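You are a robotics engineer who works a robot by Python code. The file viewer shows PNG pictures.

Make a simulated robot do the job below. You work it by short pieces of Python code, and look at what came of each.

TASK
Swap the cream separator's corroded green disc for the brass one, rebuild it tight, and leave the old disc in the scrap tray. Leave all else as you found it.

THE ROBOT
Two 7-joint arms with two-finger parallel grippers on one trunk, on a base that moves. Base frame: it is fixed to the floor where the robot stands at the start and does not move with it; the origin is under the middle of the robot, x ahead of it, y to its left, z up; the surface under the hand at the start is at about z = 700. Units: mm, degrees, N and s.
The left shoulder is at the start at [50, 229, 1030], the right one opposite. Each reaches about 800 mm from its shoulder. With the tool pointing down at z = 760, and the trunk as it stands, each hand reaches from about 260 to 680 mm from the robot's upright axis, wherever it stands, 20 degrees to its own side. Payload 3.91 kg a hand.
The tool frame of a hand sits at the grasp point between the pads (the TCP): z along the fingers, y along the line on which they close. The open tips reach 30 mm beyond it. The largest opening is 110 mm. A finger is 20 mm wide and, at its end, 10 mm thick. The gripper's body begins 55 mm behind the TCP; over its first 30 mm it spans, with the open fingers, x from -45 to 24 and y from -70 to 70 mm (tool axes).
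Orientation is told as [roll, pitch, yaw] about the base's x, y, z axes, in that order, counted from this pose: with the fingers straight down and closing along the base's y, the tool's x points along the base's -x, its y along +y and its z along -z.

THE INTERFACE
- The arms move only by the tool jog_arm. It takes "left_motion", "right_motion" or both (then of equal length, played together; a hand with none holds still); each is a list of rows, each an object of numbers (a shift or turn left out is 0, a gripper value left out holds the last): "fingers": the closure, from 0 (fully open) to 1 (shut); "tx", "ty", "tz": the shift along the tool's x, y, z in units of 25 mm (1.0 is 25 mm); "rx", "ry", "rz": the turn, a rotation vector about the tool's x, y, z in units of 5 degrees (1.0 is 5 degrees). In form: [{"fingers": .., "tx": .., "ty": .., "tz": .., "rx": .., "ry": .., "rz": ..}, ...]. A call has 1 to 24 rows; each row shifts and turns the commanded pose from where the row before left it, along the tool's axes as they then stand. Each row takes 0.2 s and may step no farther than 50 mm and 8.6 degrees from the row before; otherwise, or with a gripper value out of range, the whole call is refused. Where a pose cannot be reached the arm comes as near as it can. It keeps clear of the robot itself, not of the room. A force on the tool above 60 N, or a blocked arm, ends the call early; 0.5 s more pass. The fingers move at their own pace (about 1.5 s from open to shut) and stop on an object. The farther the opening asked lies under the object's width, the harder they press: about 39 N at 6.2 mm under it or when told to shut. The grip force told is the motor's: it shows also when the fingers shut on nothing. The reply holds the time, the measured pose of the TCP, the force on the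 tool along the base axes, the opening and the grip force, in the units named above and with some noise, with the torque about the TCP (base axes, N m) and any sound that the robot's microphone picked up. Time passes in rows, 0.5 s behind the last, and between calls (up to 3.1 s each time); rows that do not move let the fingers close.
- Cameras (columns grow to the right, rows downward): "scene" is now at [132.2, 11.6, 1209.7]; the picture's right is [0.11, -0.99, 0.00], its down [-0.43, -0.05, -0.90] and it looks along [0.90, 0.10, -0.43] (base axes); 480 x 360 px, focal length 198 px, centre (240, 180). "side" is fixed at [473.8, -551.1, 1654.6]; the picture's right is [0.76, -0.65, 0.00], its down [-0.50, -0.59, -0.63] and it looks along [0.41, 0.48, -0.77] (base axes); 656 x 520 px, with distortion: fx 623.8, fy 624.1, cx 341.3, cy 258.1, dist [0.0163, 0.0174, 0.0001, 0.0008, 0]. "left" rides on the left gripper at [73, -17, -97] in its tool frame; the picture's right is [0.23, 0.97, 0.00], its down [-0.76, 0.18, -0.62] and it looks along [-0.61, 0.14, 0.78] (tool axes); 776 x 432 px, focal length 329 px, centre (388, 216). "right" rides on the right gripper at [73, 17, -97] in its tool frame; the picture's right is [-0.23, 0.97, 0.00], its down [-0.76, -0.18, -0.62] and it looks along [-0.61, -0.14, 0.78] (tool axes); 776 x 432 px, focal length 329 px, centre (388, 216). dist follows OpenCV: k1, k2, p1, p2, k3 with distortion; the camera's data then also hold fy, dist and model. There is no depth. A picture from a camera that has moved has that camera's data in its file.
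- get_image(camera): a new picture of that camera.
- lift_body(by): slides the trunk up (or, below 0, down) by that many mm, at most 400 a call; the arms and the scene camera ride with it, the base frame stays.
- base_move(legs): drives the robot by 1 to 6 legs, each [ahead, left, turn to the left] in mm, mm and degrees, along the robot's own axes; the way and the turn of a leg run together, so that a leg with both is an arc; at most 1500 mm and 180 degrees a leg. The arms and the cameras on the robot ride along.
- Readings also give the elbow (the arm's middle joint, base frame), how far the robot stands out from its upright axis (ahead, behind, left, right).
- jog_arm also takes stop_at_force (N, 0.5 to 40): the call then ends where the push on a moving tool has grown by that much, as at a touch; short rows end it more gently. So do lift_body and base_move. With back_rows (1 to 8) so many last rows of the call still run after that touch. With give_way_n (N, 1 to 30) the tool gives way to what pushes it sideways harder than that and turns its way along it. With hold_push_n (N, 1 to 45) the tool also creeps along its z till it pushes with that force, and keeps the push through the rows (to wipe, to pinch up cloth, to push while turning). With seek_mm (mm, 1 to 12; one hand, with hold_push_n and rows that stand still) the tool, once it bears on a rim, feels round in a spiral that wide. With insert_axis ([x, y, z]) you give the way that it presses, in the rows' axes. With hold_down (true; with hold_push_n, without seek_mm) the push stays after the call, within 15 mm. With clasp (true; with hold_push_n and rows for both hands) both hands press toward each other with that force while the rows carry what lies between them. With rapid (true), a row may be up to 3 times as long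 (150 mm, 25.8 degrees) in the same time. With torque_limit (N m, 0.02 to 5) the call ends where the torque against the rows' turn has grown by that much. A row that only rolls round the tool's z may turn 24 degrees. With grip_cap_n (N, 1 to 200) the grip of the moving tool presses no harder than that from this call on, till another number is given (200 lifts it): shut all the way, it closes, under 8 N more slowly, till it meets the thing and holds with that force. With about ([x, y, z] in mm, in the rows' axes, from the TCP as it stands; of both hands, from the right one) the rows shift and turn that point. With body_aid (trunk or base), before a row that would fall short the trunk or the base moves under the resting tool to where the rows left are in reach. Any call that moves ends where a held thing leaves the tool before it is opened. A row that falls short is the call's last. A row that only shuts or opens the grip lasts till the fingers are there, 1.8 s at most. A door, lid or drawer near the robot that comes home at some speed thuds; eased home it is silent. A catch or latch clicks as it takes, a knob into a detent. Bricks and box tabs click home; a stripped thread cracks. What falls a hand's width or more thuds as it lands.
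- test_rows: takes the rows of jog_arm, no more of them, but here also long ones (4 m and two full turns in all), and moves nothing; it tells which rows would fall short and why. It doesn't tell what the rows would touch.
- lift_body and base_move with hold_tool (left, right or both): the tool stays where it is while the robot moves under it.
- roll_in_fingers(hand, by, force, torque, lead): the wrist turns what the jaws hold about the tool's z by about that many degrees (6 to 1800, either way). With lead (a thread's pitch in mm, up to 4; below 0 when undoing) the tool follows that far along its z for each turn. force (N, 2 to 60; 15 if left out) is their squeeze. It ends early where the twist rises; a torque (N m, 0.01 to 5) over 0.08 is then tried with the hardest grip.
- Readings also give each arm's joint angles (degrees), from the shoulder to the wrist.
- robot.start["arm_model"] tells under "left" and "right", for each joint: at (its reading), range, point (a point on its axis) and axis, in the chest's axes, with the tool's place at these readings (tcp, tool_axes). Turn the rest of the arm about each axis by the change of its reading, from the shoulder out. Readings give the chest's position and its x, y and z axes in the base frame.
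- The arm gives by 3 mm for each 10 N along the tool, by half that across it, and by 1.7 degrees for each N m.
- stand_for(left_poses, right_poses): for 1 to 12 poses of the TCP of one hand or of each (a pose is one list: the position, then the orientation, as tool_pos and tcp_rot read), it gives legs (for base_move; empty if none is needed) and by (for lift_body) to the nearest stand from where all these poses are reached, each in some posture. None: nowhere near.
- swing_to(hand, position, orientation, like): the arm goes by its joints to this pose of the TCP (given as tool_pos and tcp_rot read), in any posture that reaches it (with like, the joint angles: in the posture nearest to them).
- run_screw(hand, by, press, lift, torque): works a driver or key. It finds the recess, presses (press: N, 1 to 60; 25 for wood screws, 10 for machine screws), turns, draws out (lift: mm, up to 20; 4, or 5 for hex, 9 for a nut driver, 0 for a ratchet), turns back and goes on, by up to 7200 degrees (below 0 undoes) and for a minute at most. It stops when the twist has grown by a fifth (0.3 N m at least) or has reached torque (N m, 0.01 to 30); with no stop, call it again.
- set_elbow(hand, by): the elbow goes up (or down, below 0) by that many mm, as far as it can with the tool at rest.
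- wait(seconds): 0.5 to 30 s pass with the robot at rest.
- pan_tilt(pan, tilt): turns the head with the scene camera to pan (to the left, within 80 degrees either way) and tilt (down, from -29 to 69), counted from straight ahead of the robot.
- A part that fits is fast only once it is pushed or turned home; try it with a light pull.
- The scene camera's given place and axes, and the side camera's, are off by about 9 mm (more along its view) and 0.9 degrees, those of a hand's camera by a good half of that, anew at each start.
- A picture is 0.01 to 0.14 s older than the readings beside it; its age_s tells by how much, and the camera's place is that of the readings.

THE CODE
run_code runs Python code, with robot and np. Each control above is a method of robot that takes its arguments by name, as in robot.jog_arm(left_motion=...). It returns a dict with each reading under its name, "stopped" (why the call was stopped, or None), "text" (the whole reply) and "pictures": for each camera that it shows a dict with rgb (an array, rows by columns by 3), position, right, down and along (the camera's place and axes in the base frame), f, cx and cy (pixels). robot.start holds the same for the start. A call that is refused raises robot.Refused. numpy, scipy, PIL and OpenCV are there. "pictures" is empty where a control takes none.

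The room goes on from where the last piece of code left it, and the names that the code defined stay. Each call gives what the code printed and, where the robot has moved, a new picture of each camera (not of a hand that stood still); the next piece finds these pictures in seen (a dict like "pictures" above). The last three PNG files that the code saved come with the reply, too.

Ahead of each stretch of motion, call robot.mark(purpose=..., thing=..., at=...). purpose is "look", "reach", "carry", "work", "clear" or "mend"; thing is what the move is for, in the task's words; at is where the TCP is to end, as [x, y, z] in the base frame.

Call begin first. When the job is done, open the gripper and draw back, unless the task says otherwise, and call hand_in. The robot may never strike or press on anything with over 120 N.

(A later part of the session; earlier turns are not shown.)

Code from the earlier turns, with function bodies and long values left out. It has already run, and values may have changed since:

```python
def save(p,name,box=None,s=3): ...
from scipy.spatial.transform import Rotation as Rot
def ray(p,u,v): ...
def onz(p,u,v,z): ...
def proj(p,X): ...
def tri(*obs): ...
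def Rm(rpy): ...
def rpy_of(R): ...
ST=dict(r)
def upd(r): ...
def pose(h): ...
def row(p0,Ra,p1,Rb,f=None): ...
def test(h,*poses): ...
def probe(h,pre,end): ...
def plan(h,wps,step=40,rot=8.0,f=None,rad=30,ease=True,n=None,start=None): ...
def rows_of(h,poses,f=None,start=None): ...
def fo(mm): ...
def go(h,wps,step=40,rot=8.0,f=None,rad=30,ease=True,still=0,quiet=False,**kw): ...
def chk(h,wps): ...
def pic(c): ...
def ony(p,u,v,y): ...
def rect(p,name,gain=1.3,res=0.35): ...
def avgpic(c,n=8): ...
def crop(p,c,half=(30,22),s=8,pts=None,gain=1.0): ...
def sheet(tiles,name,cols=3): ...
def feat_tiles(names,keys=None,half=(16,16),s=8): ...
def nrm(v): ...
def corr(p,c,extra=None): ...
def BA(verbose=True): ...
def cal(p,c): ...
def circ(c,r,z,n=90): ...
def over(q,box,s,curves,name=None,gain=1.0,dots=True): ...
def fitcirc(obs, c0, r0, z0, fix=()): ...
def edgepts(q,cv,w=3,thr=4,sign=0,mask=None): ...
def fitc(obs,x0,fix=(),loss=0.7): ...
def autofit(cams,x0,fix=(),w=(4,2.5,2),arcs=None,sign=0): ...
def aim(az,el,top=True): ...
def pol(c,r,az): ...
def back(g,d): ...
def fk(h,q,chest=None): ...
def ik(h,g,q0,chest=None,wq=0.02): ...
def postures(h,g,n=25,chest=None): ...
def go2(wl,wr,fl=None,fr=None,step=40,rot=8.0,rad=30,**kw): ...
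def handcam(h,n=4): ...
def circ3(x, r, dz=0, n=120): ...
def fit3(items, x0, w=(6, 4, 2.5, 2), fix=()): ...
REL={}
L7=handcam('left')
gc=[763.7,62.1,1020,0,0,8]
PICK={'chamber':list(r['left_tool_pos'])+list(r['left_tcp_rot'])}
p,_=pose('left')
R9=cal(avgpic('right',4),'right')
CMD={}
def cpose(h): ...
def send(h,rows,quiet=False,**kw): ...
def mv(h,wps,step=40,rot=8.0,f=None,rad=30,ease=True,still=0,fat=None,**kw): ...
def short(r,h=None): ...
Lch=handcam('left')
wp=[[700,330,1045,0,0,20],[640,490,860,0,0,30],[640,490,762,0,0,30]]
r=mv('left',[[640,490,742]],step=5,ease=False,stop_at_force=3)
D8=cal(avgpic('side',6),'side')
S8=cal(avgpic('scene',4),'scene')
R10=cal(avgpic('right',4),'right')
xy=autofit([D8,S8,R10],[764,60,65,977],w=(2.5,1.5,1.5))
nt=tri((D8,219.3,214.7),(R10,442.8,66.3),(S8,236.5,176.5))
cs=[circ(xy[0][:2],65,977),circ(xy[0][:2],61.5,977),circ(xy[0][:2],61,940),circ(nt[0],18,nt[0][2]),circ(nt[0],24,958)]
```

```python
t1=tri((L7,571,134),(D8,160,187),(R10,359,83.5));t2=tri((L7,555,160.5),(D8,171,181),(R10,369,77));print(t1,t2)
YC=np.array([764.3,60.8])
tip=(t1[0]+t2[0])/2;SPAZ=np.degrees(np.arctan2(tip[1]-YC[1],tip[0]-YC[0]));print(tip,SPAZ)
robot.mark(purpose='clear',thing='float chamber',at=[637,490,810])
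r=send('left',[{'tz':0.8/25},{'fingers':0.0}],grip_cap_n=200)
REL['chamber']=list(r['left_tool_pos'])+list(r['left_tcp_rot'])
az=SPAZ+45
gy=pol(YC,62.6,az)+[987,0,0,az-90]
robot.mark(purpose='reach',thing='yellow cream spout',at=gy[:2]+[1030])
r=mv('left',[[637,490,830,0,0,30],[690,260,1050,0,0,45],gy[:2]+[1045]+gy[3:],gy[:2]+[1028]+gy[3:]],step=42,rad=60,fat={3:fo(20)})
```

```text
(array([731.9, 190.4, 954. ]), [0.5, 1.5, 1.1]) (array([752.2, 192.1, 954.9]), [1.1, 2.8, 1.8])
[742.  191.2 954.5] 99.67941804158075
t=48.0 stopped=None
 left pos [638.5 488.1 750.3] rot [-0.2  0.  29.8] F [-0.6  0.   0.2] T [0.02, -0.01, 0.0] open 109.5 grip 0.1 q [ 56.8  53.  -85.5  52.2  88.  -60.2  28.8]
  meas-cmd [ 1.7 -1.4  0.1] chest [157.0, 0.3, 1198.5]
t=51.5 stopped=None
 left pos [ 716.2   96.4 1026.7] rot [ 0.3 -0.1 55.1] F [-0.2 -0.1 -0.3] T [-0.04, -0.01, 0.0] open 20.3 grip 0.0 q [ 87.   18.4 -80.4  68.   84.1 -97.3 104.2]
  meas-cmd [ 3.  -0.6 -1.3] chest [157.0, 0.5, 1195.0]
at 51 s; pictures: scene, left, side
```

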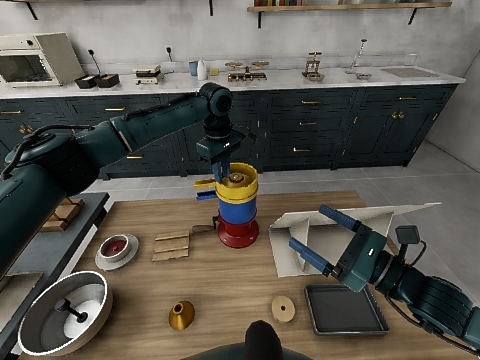

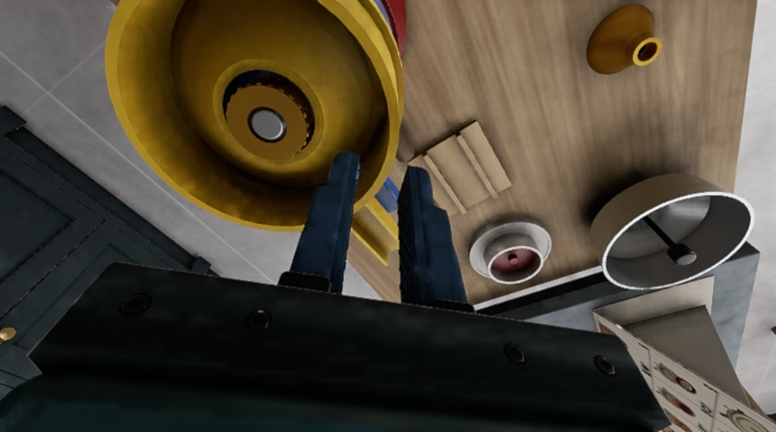

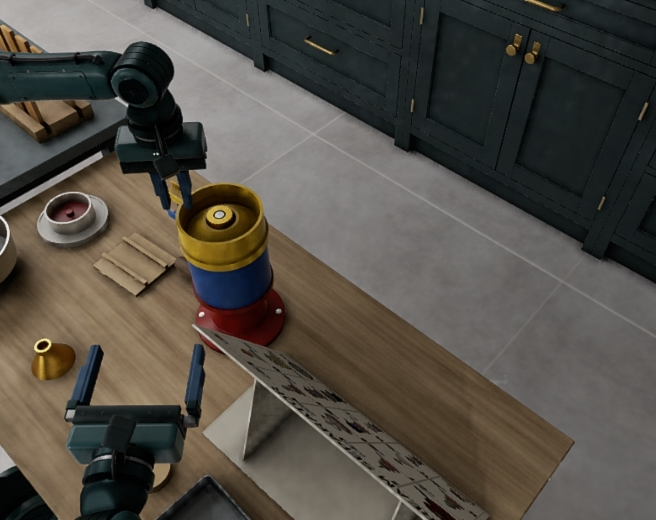

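```python
L8=handcam('left')
a=autofit([L8],[764.3,60.8,64.5,978.5],fix=(3,),w=(5,3,2));print('outer',a)
b=autofit([L8],[764.3,60.8,60.5,978.5],fix=(3,),w=(4,3,2));print('inner',b)
print('spindle',tri((L8,267,125),(D8,219.3,214.7),(R10,442.8,66.3)))
c=autofit([L8],[762,60,19,974],fix=(3,),w=(5,3,2));print('nut',c)
d=autofit([L8],[762,60,7,974],fix=(3,),w=(5,3,2));print('sp',d)
over(L8,(90,0,450,280),4,[circ(x[0][:2],x[0][2],x[0][3]) for x in(a,b,c,d)],'a.png',1.5)
```

```text
given cam in tool [ 72.8 -17.2 -99.9]
outer (array([763.9,  61.5,  62. , 978.5]), 0.42, 67)
inner (array([763.7,  60.4,  62. , 978.5]), 0.44, 70)
spindle (array([762.8,  61.8, 971.3]), [1.7, 2.3, 1.5])
nut (array([760.5,  62.3,  18.6, 974. ]), 0.28, 103)
sp (array([761.1,  61.4,   7.9, 974. ]), 0.48, 86)
at 51 s; pictures: a.png
```

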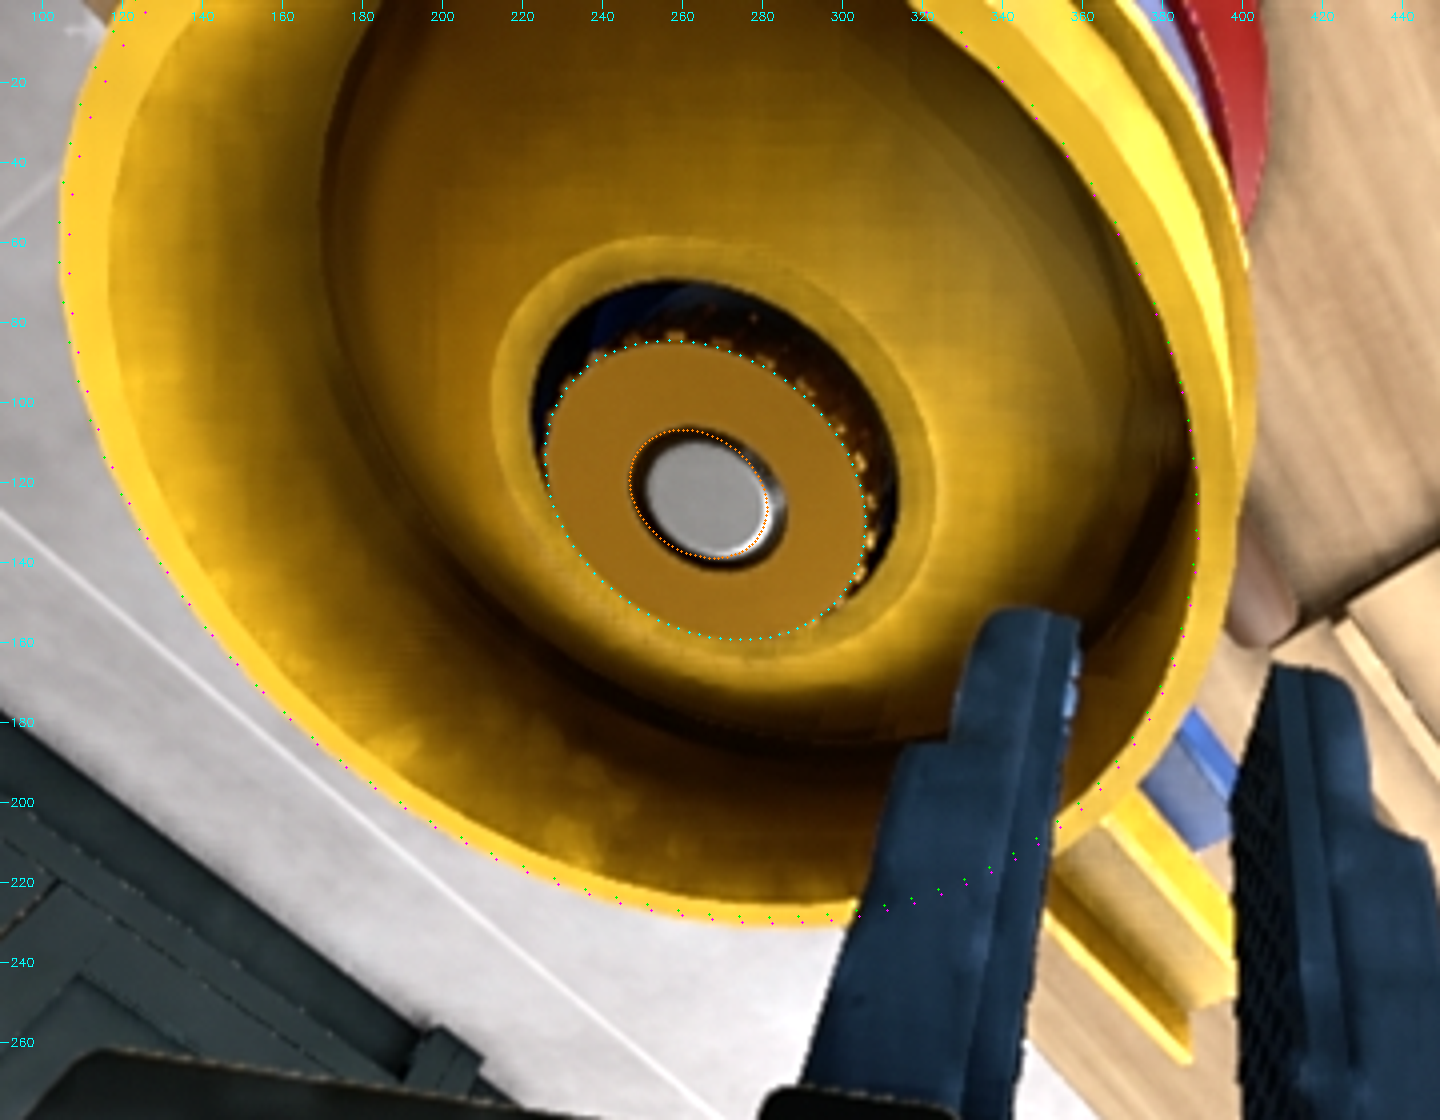

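```python
x,e,n=fit3([(L8,64,0,None),(L8,60,0,None)],[762.2,61.7,978.5,0,0],w=(3,2,2),fix=(3,4));print(x,e,n)
YC=x[:2]
gy=pol(YC,61.9,az)+[x[2]+8.5,0,0,az-90]
CMD['left']=pose('left')
robot.mark(purpose='reach',thing='yellow cream spout',at=gy[:3])
r=mv('left',[gy],step=18,f=fo(15))
print(gy)
```

```text
[761.5  61.3 978.4   0.    0. ] 0.45 166
t=52.7 stopped=None
 left pos [711.1  96.6 988. ] rot [-0.4  0.1 54.6] F [ 0.  -0.2 -0.4] T [0.03, 0.03, 0.01] open 15.2 grip 0.1 q [ 83.6  20.2 -82.7  71.4  82.5 -92.5 105.3]
  meas-cmd [ 0.1 -0.5  1.1] chest [157.0, 0.5, 1194.9]
[np.float64(711.0411853319897), np.float64(97.13282255530623), np.float64(986.863443832209), 0, 0, np.float64(54.67941804158073)]
at 53 s; pictures: scene, right, left, side
```

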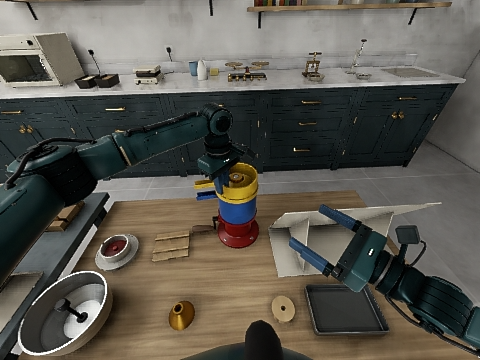

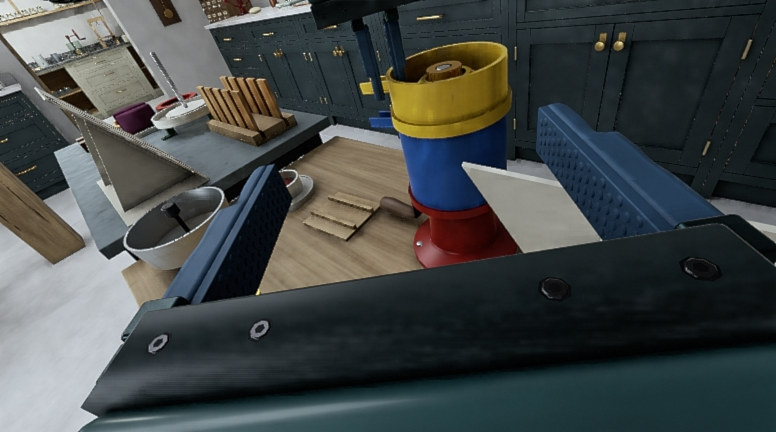

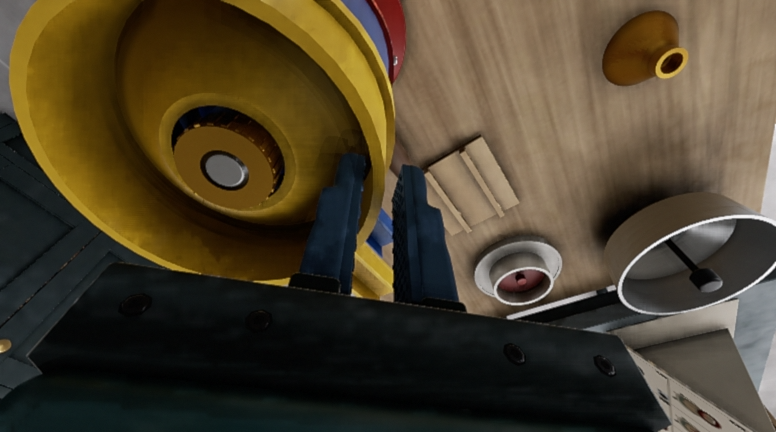

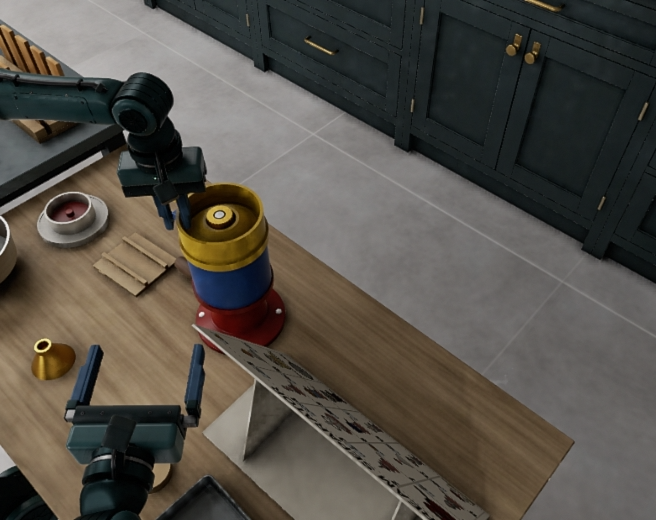

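```python
Lyel0=handcam('left')
r=send('left',[{'fingers':1.0}])
PICK['yellow']=list(r['left_tool_pos'])+list(r['left_tcp_rot'])
Lyel1=handcam('left')
robot.mark(purpose='carry',thing='yellow cream spout',at=gy[:2]+[1058])
r=mv('left',[gy[:2]+[1058]+gy[3:]],step=14,stop_at_force=10) if abs(r['left_ft_force'][2])>6 else mv('left',[gy[:2]+[1058]+gy[3:]],step=14)
```

```text
given cam in tool [ 72.3 -16.4 -96.9]
t=53.5 stopped=None
 left pos [710.5  97.1 987.8] rot [-0.2 -0.1 54.5] F [ 0.6 -0.4  0.1] T [0.04, 0.08, -0.01] open 4.3 grip 39.2 q [ 83.7  20.1 -82.7  71.3  82.6 -92.6 105.3]
  meas-cmd [-0.5 -0.   0.9] chest [157.1, 0.4, 1194.9]
given cam in tool [ 72.1 -18.1 -99.7]
t=55.3 stopped=None
 left pos [ 708.4   96.2 1058.4] rot [-0.4  0.  54.7] F [ 0.1  0.3 -1.3] T [0.04, 0.08, -0.02] open 4.3 grip 39.1 q [ 89.5  19.7 -79.6  70.9  86.1 -99.3 105.5]
  meas-cmd [-2.6 -0.9  0.4] chest [156.9, 0.4, 1200.5]
at 55 s; pictures: scene, right, left, side
```

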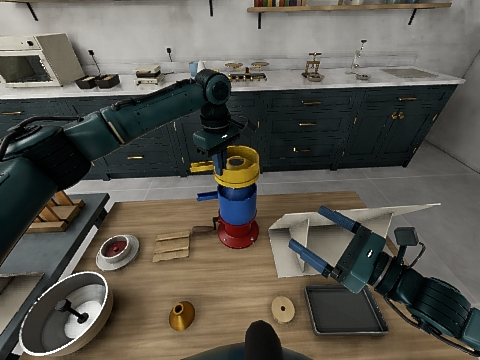

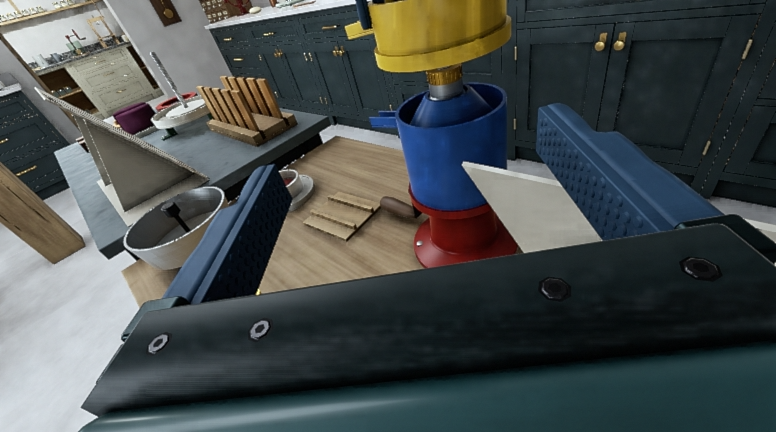

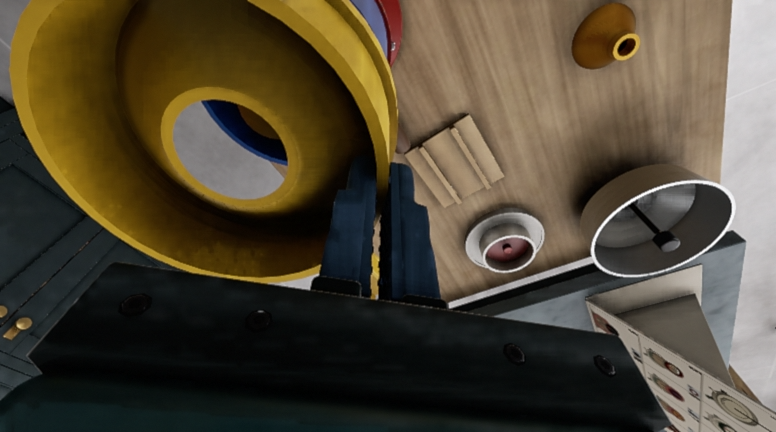

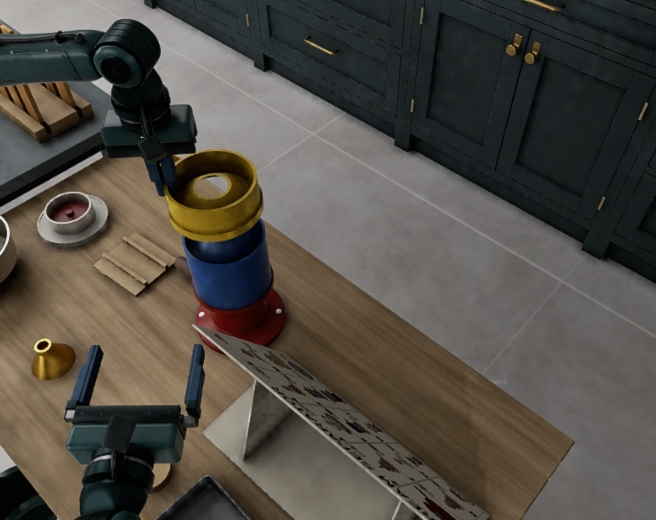

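```python
ty=pol([537,302],62,117)
robot.mark(purpose='carry',thing='yellow cream spout',at=ty+[766])
wp=[[590,250,1055,0,0,42],ty+[880,0,0,27],ty+[777,0,0,27]]
chk('left',wp)
r=mv('left',wp,step=38,rad=70)
r=mv('left',[ty+[758]],step=5,ease=False,stop_at_force=3)
D9=cal(avgpic('side',6),'side');S9=cal(avgpic('scene',4),'scene');R11=cal(avgpic('right',4),'right')
xb=autofit([D9,S9,R11],[762,61,63.5,929],w=(2.5,1.5,1.5));print('blue rim',xb)
cs=[circ(xb[0][:2],64,xb[0][3]),circ(xb[0][:2],60,xb[0][3]),circ([762,61.5],18.5,973),circ([762,61.5],18.5,958)]
sheet([over(D9,(150,180,290,320),6,cs),over(R11,(360,40,530,180),6,cs,gain=1.5)],'a.png',2)
```

```text
every row is in reach
t=58.8 stopped=None
 left pos [513.  356.2 775. ] rot [-0.3 -0.4 27.1] F [ 1.1 -0.5 -1.5] T [0.08, 0.07, 0.01] open 4.3 grip 39.1 q [ 56.7  69.9 -94.7 105.3  66.6 -58.9  69.5]
  meas-cmd [ 4.1 -1.  -2. ] chest [157.3, -0.2, 1196.1]
t=60.1 stopped=stopped in row 4 (left hand): the force on the tool changed by as much as was asked; the commanded pose now lies on the row's line, as far along as the tool got
 left pos [510.7 355.7 765.3] rot [-0.1 -0.2 27. ] F [0.5 0.1 1.4] T [0.03, 0.07, 0.01] open 4.3 grip 38.6 q [ 55.5  69.1 -94.9 104.1  66.1 -57.7  69.5]
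  meas-cmd [0. 0. 0.] chest [157.2, -0.3, 1196.1]
blue rim (array([763.3,  60. ,  61.8, 929.1]), 0.26, 245)
at 60 s; pictures: scene, right, left, side
```

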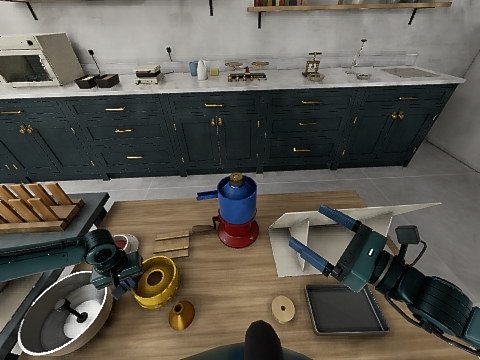

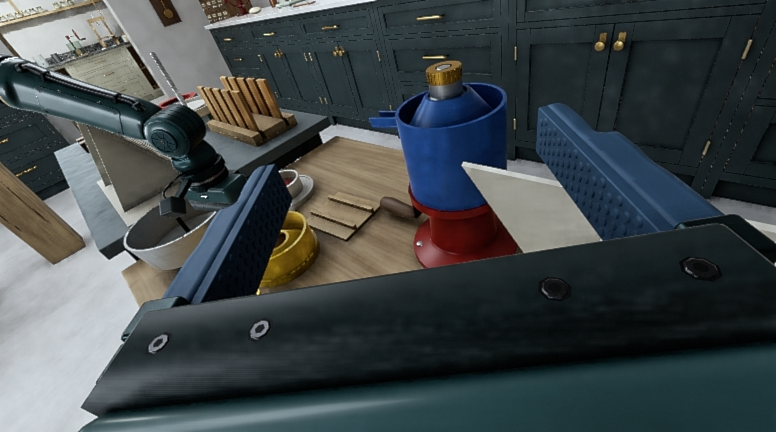

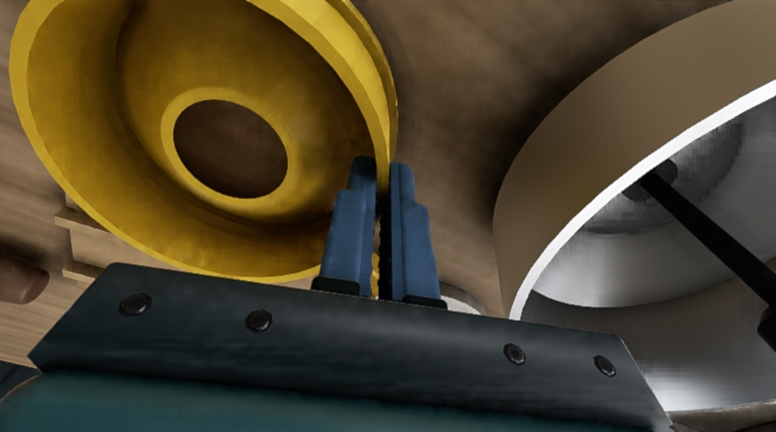

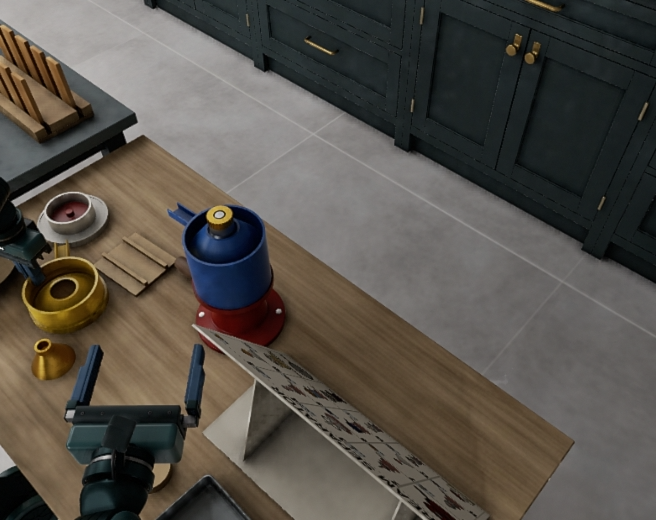

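```python
robot.mark(purpose='clear',thing='yellow cream spout',at=[511,356,830])
r=send('left',[{'fingers':fo(15)}])
REL['yellow']=list(r['left_tool_pos'])+list(r['left_tcp_rot']);CMD['left']=pose('left')
Lyel2=handcam('left')
UC=np.array([762,61])
gu=pol(UC,62,az)+[945,0,0,az-90]
robot.mark(purpose='reach',thing='blue skim-milk spout',at=gu[:2]+[985])
p=REL['yellow']
r=mv('left',[[p[0],p[1],860,0,0,27],[650,170,1010,0,0,48],gu[:2]+[1005]+gu[3:],gu[:2]+[982]+gu[3:]],step=42,rad=50)
L9=handcam('left')
x,e,n=fit3([(L9,64,0,None),(L9,60,0,None)],[762,61,929,0,0],w=(4,3,2,2),fix=(3,4));print(x,e,n)
cs=[circ3(x,64),circ3(x,60),circ3(x,25,14),circ3(x,21,14),circ3(x,56,-25)]
over(L9,(90,0,450,280),4,cs,'a.png',1.8)
sheet([over(D9,(150,180,290,320),6,cs,gain=1.8),over(R11,(360,40,530,180),6,cs,gain=1.8)],'b.png',2)
```

```text
t=60.6 stopped=None
 left pos [510.2 356.8 766.1] rot [-0.1 -0.2 27. ] F [-0.6  0.4 -0.2] T [0.01, 0.0, 0.01] open 15.2 grip 0.1 q [ 55.5  69.2 -94.8 104.   66.2 -57.6  69.3]
  meas-cmd [-0.5  1.1  0.8] chest [157.2, -0.2, 1196.1]
given cam in tool [ 71.9 -17.2 -98.2]
t=63.7 stopped=None
 left pos [711.4  96.7 984.6] rot [-0.1  0.  54.5] F [-0.3  0.1  0.8] T [-0.03, -0.01, 0.01] open 15.2 grip 0.1 q [ 82.1  19.4 -80.9  70.2  80.7 -93.4 104.3]
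  meas-cmd [-0.  -0.1  2.6] chest [157.0, -0.6, 1198.5]
given cam in tool [ 71.6 -17.4 -96.3]
[761.3  61.4 930.9   0.    0. ] 0.25 165
at 64 s; pictures: scene, left, side, a.png
```

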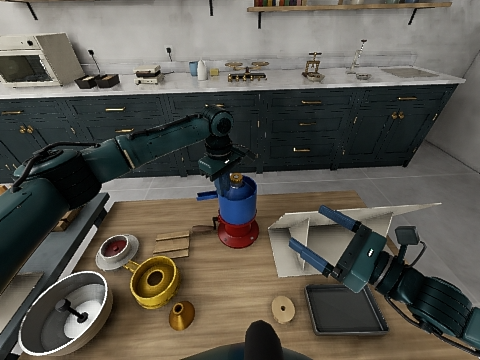

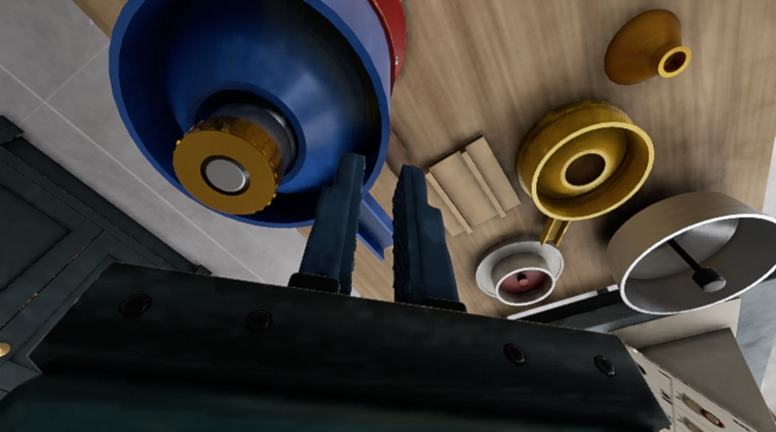

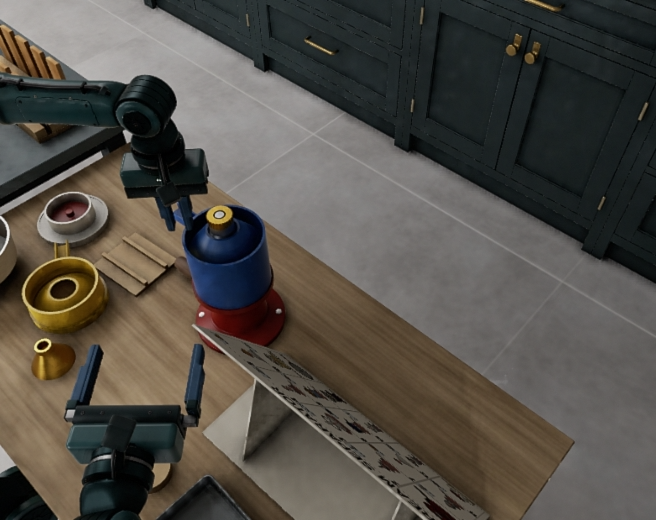

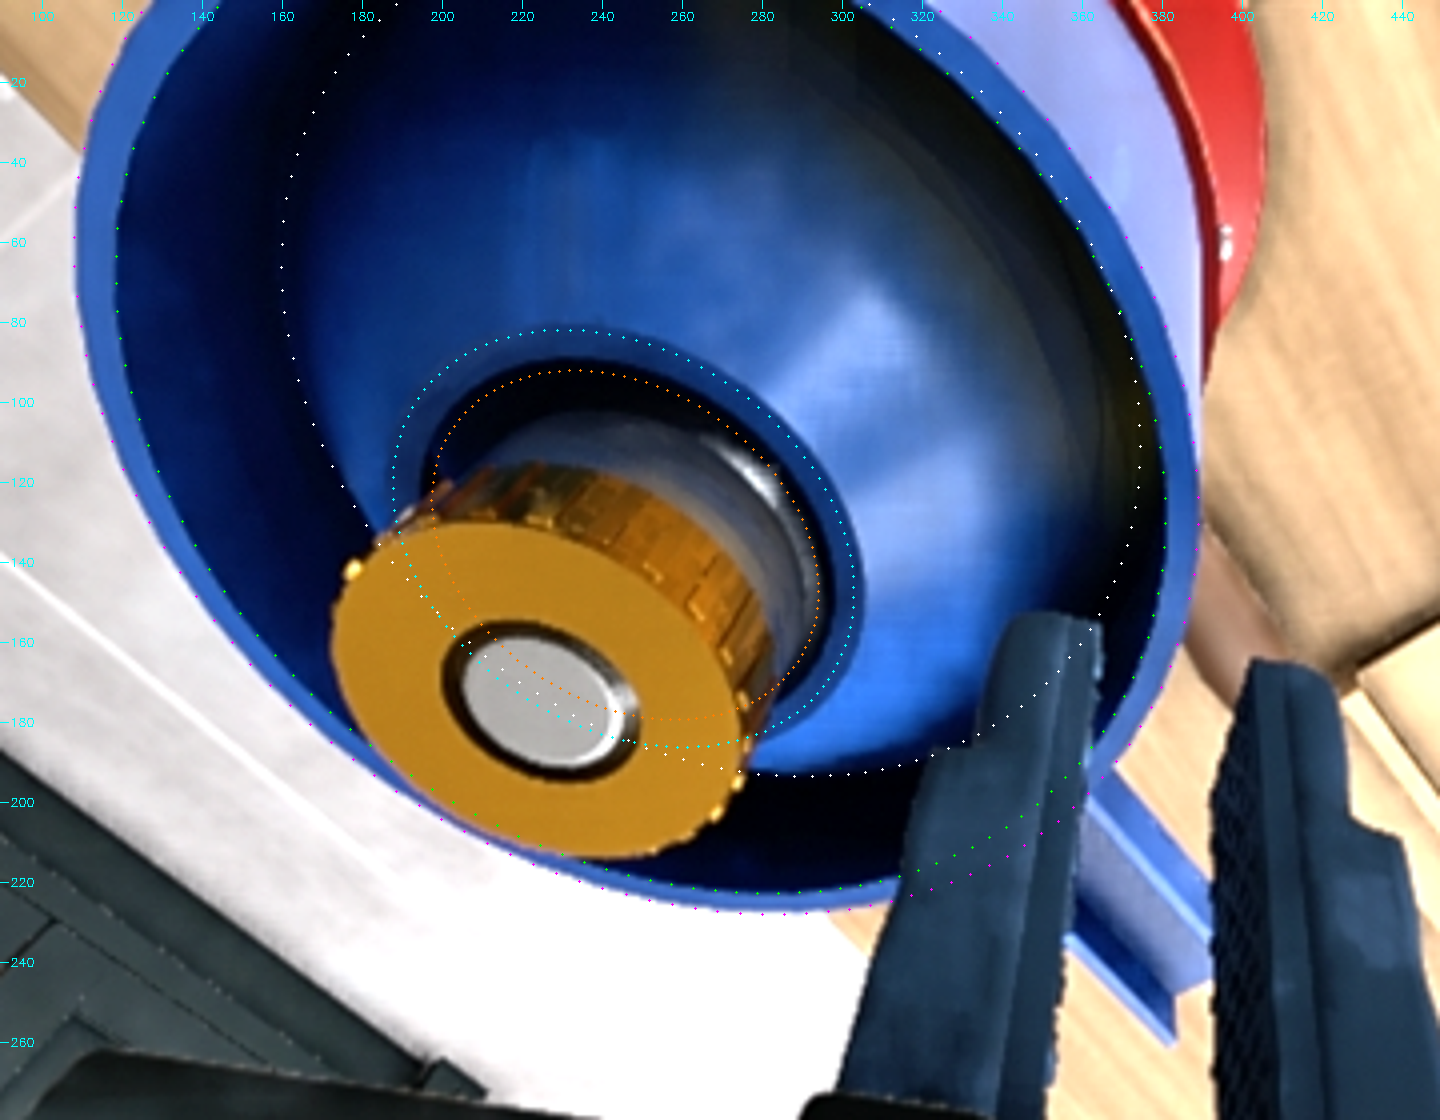

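```python
UC=x[:2];UZ=x[2]
gu=pol(UC,62.0,az)+[UZ-14+30,0,0,az-90]
CMD['left']=pose('left')
robot.mark(purpose='reach',thing='blue skim-milk spout',at=gu[:3])
r=mv('left',[gu],step=10,f=fo(10.5),stop_at_force=4);print(gu)
```

```text
t=65.7 stopped=None
 left pos [710.7  99.1 945.4] rot [-0.1 -0.1 54.5] F [ 0.9  0.3 -0.4] T [0.02, 0.0, -0.03] open 10.5 grip 0.0 q [ 79.5  19.8 -83.7  70.   79.7 -89.  104.1]
  meas-cmd [ 0.   1.9 -1.5] chest [157.3, -1.2, 1196.8]
[np.float64(710.6857464483047), np.float64(97.19959205539271), np.float64(946.8958791968976), 0, 0, np.float64(54.67941804158073)]
at 66 s; pictures: scene, right, left, side
```

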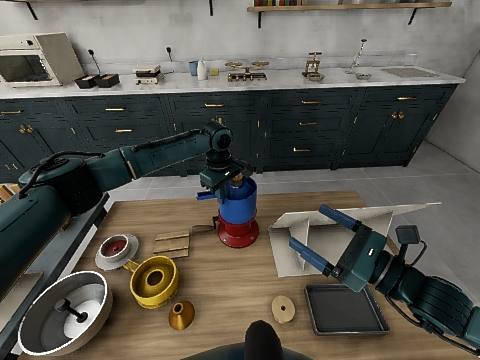

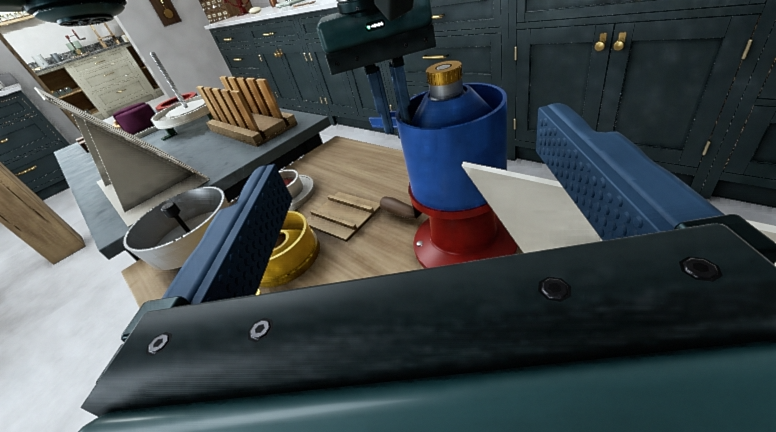

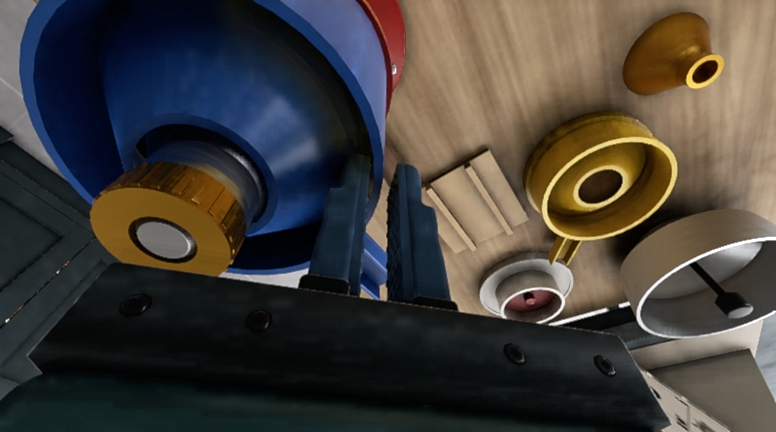

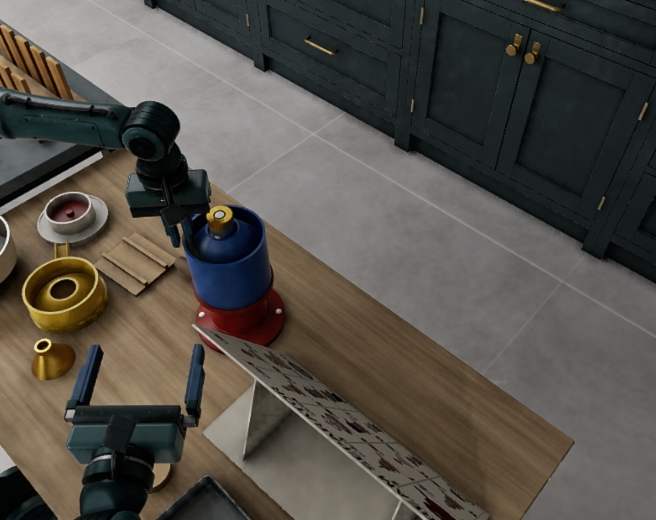

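```python
Lblu0=handcam('left')
r=send('left',[{'fingers':1.0,'ty':-0.6/25}])
PICK['blue']=list(r['left_tool_pos'])+list(r['left_tcp_rot'])
Lblu1=handcam('left')
robot.mark(purpose='carry',thing='blue skim-milk spout',at=gu[:2]+[1120])
c=cpose('left')[0]
r=mv('left',[[c[0],c[1],c[2]+40]],step=8,stop_at_force=8)
```

```text
given cam in tool [ 72.7 -16.4 -97.7]
t=66.2 stopped=None
 left pos [710.7  99.1 945.9] rot [-0.1  0.  54.5] F [0.4 0.3 0.6] T [-0.01, 0.02, 0.04] open 4.4 grip 38.8 q [ 79.5  19.8 -83.7  70.   79.8 -89.1 104.1]
  meas-cmd [-0.5  2.2 -1. ] chest [157.3, -1.2, 1196.7]
given cam in tool [ 72.7 -16.5 -97.6]
t=68.3 stopped=None
 left pos [711.3  97.3 986.2] rot [ 0.1  0.  54.4] F [-0.7  0.3 -1.1] T [0.06, 0.08, -0.02] open 4.3 grip 38.6 q [ 82.7  19.8 -81.5  70.7  81.5 -93.5 104.6]
  meas-cmd [ 0.1  0.4 -0.7] chest [157.4, -1.2, 1196.7]
at 68 s; pictures: scene, right, left, side
```

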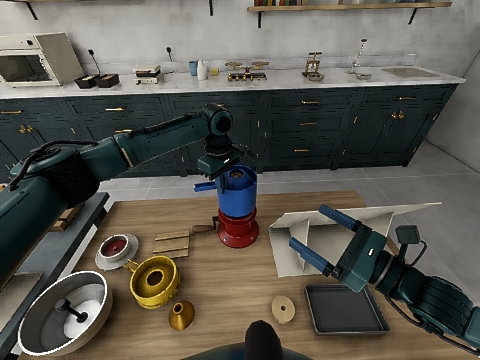

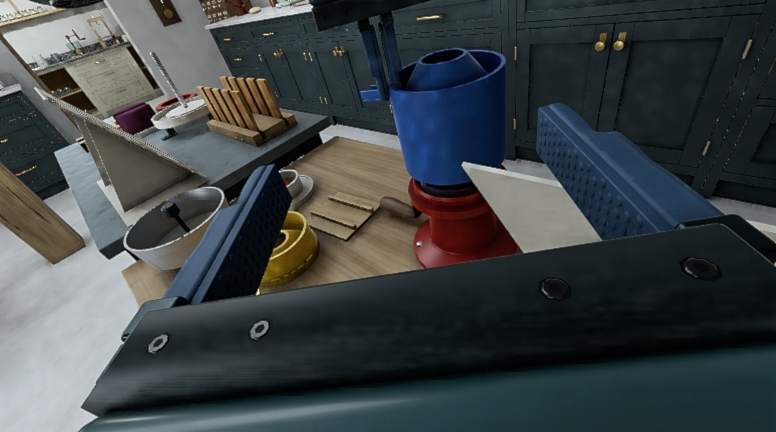

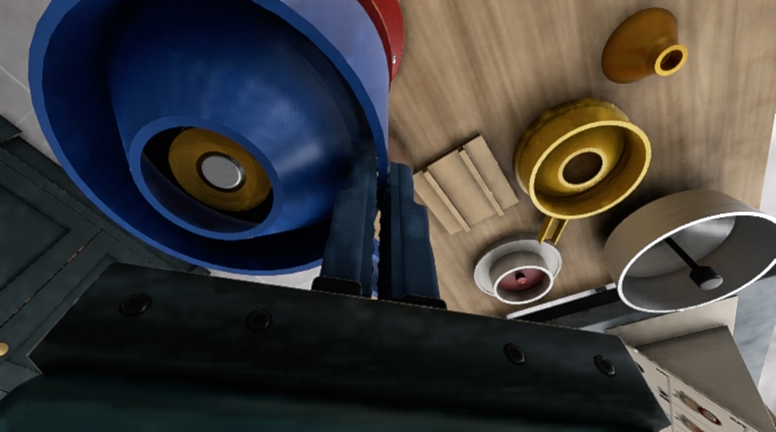

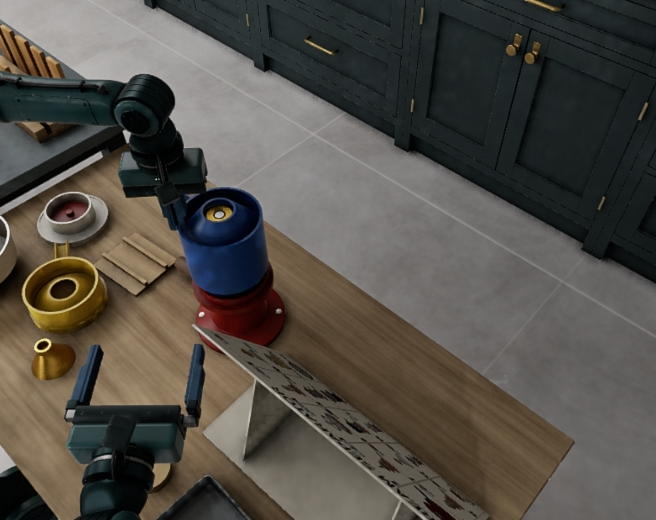

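```python
Lblu2=handcam('left')
pre=fit3([(Lblu0,64,0,(200,130)),(Lblu0,60,0,(200,130))],[761.3,61.4,930.9,0,0],w=(6,3,2,2),fix=(3,4));print('pre',pre)
print('cone top',autofit([L9,Lblu0],[761.3,61.4,26,943],w=(5,3,2),arcs=[(150,290),(150,290)],fix=(0,1)),autofit([L9,Lblu0],[761.3,61.4,22,943],w=(4,3,2),arcs=[(150,290),(150,290)],fix=(0,1)))
D10=cal(avgpic('side',4),'side');R12=cal(avgpic('right',4),'right')
x,e,n=fit3([(Lblu2,64,0,(200,130)),(Lblu2,60,0,(200,130)),(Lblu2,26,12.5,None),(Lblu2,22,12.5,None)],[761.5,60,969,1.2,1.6],w=(6,4,3,2,2));print(x,e,n)
cs=[circ3(x,64),circ3(x,60),circ3(x,26,12.5),circ3(x,22,12.5),circ3(x,64,-112)]
over(Lblu2,(0,0,420,290),3.4,cs,'a.png',1.8)
sheet([over(D10,(150,170,290,320),6,cs,gain=1.8),over(R12,(360,40,530,220),5,cs,gain=1.8)],'b.png',2)
```

```text
given cam in tool [ 72.1 -15.7 -97.4]
pre (array([762.4,  61.6, 930.3,   0. ,   0. ]), 0.24, 97)
cone top (array([761.3,  61.4,  26.5, 946.5]), 0.31, 66) (array([761.3,  61.4,  22.2, 944.9]), 0.44, 91)
[760.4  61.5 971.3  -0.6   2.9] 0.54 187
at 68 s; pictures: a.png, b.png
```

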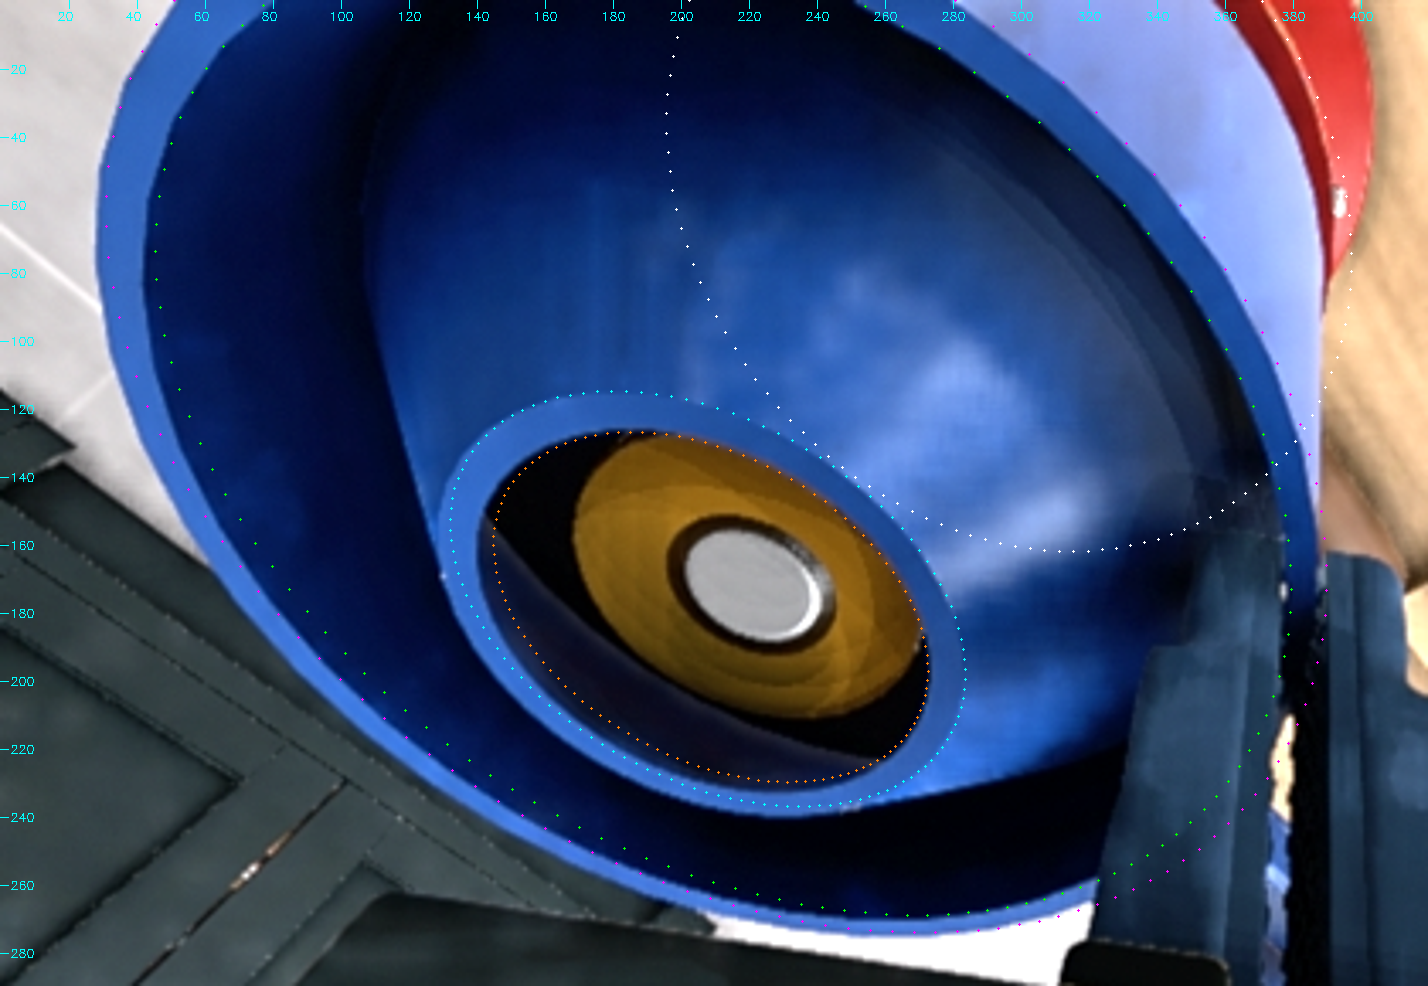

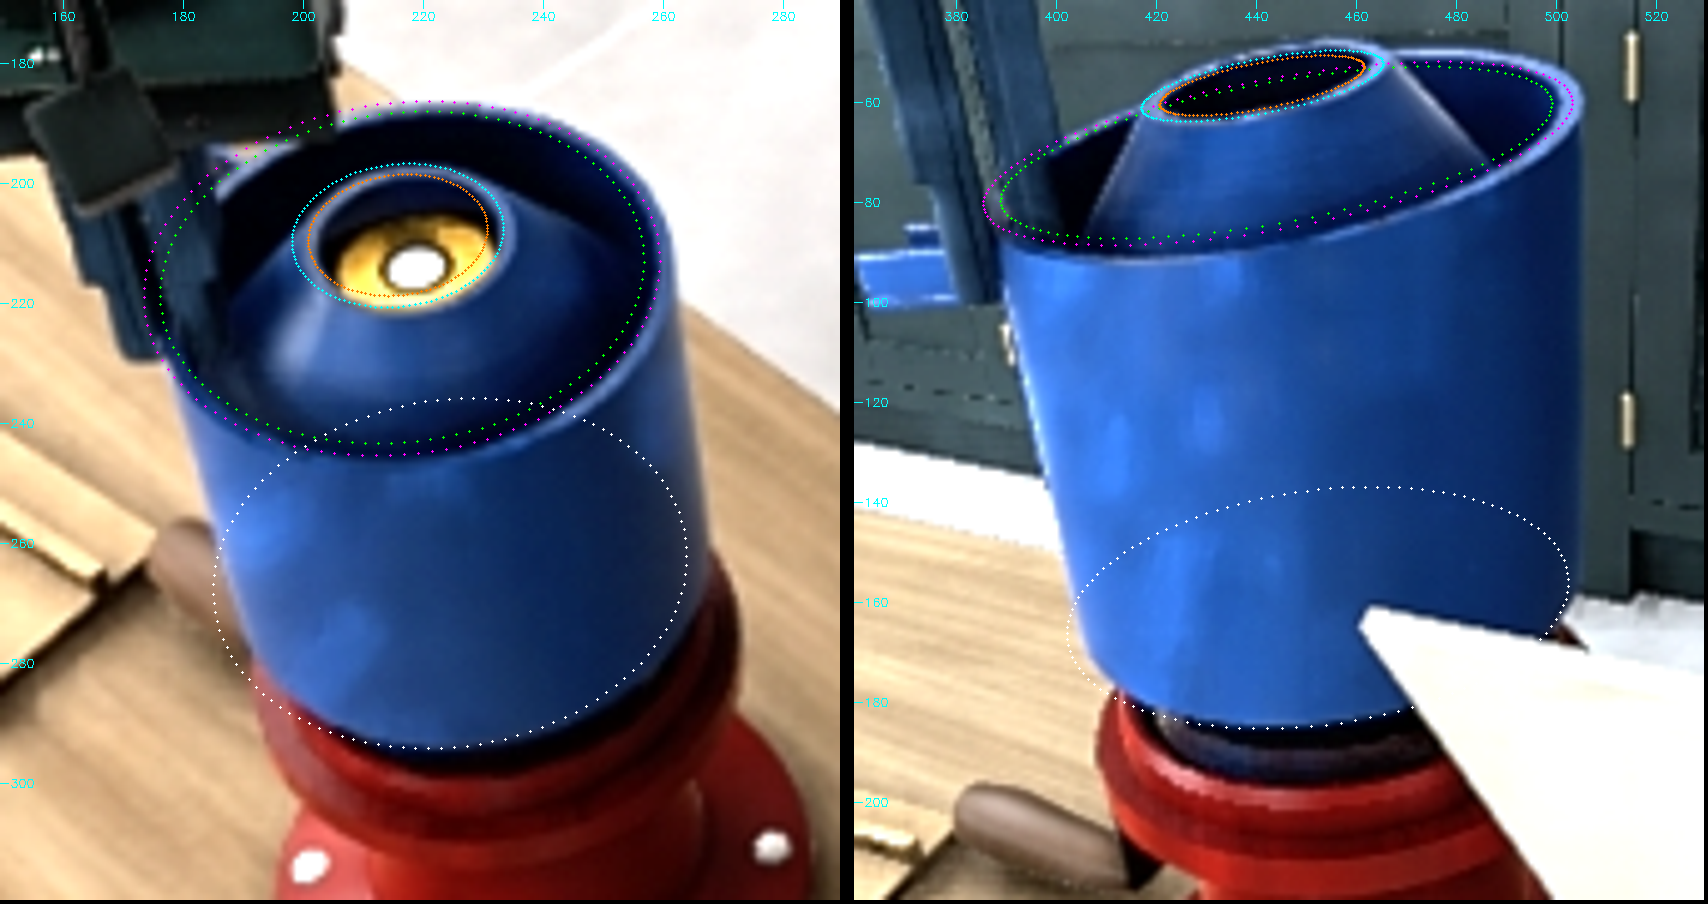

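```python
x,e,n=fit3([(Lblu2,64,0,(200,130)),(Lblu2,60,0,(200,130)),(Lblu2,26.3,15.5,None),(Lblu2,22.2,15.5,None)],[762,61,969,1.0,1.4],w=(6,4,3,2,2));print(x,e,n)
c=cpose('left')[0]
tu=pol([590,85],62,az)
robot.mark(purpose='carry',thing='blue skim-milk spout',at=tu+[826])
wp=[[c[0],c[1],1135,-1.5,0,az-90],tu+[1135,-1.5,0,az-90],tu+[838,-1.5,0,az-90]]
chk('left',wp)
r=mv('left',wp,step=30,rad=22)
r=mv('left',[tu+[818]],step=5,ease=False,stop_at_force=3)
```

```text
[762.5  62.1 968.1   0.5  -1.2] 0.47 284
every row is in reach
t=73.1 stopped=None
 left pos [540.4 122.7 837.1] rot [-1.6  0.3 54.6] F [ 0.5  0.2 -1.5] T [0.06, 0.11, -0.02] open 4.4 grip 38.9 q [ 69.3  38.  -97.8 109.8  66.3 -75.5 130.5]
  meas-cmd [ 1.   1.9 -0.9] chest [157.4, -1.2, 1196.7]
t=74.4 stopped=stopped in row 4 (left hand): the force on the tool changed by as much as was asked; the commanded pose now lies on the row's line, as far along as the tool got
 left pos [538.  120.9 826.1] rot [-1.6  0.3 54.6] F [ 0.8 -0.2 -1.7] T [0.08, 0.08, 0.02] open 4.4 grip 39.1 q [ 67.9  37.4 -98.  108.8  65.  -74.7 130.5]
  meas-cmd [0. 0. 0.] chest [157.2, -1.3, 1196.6]
at 74 s; pictures: scene, right, left, side
```

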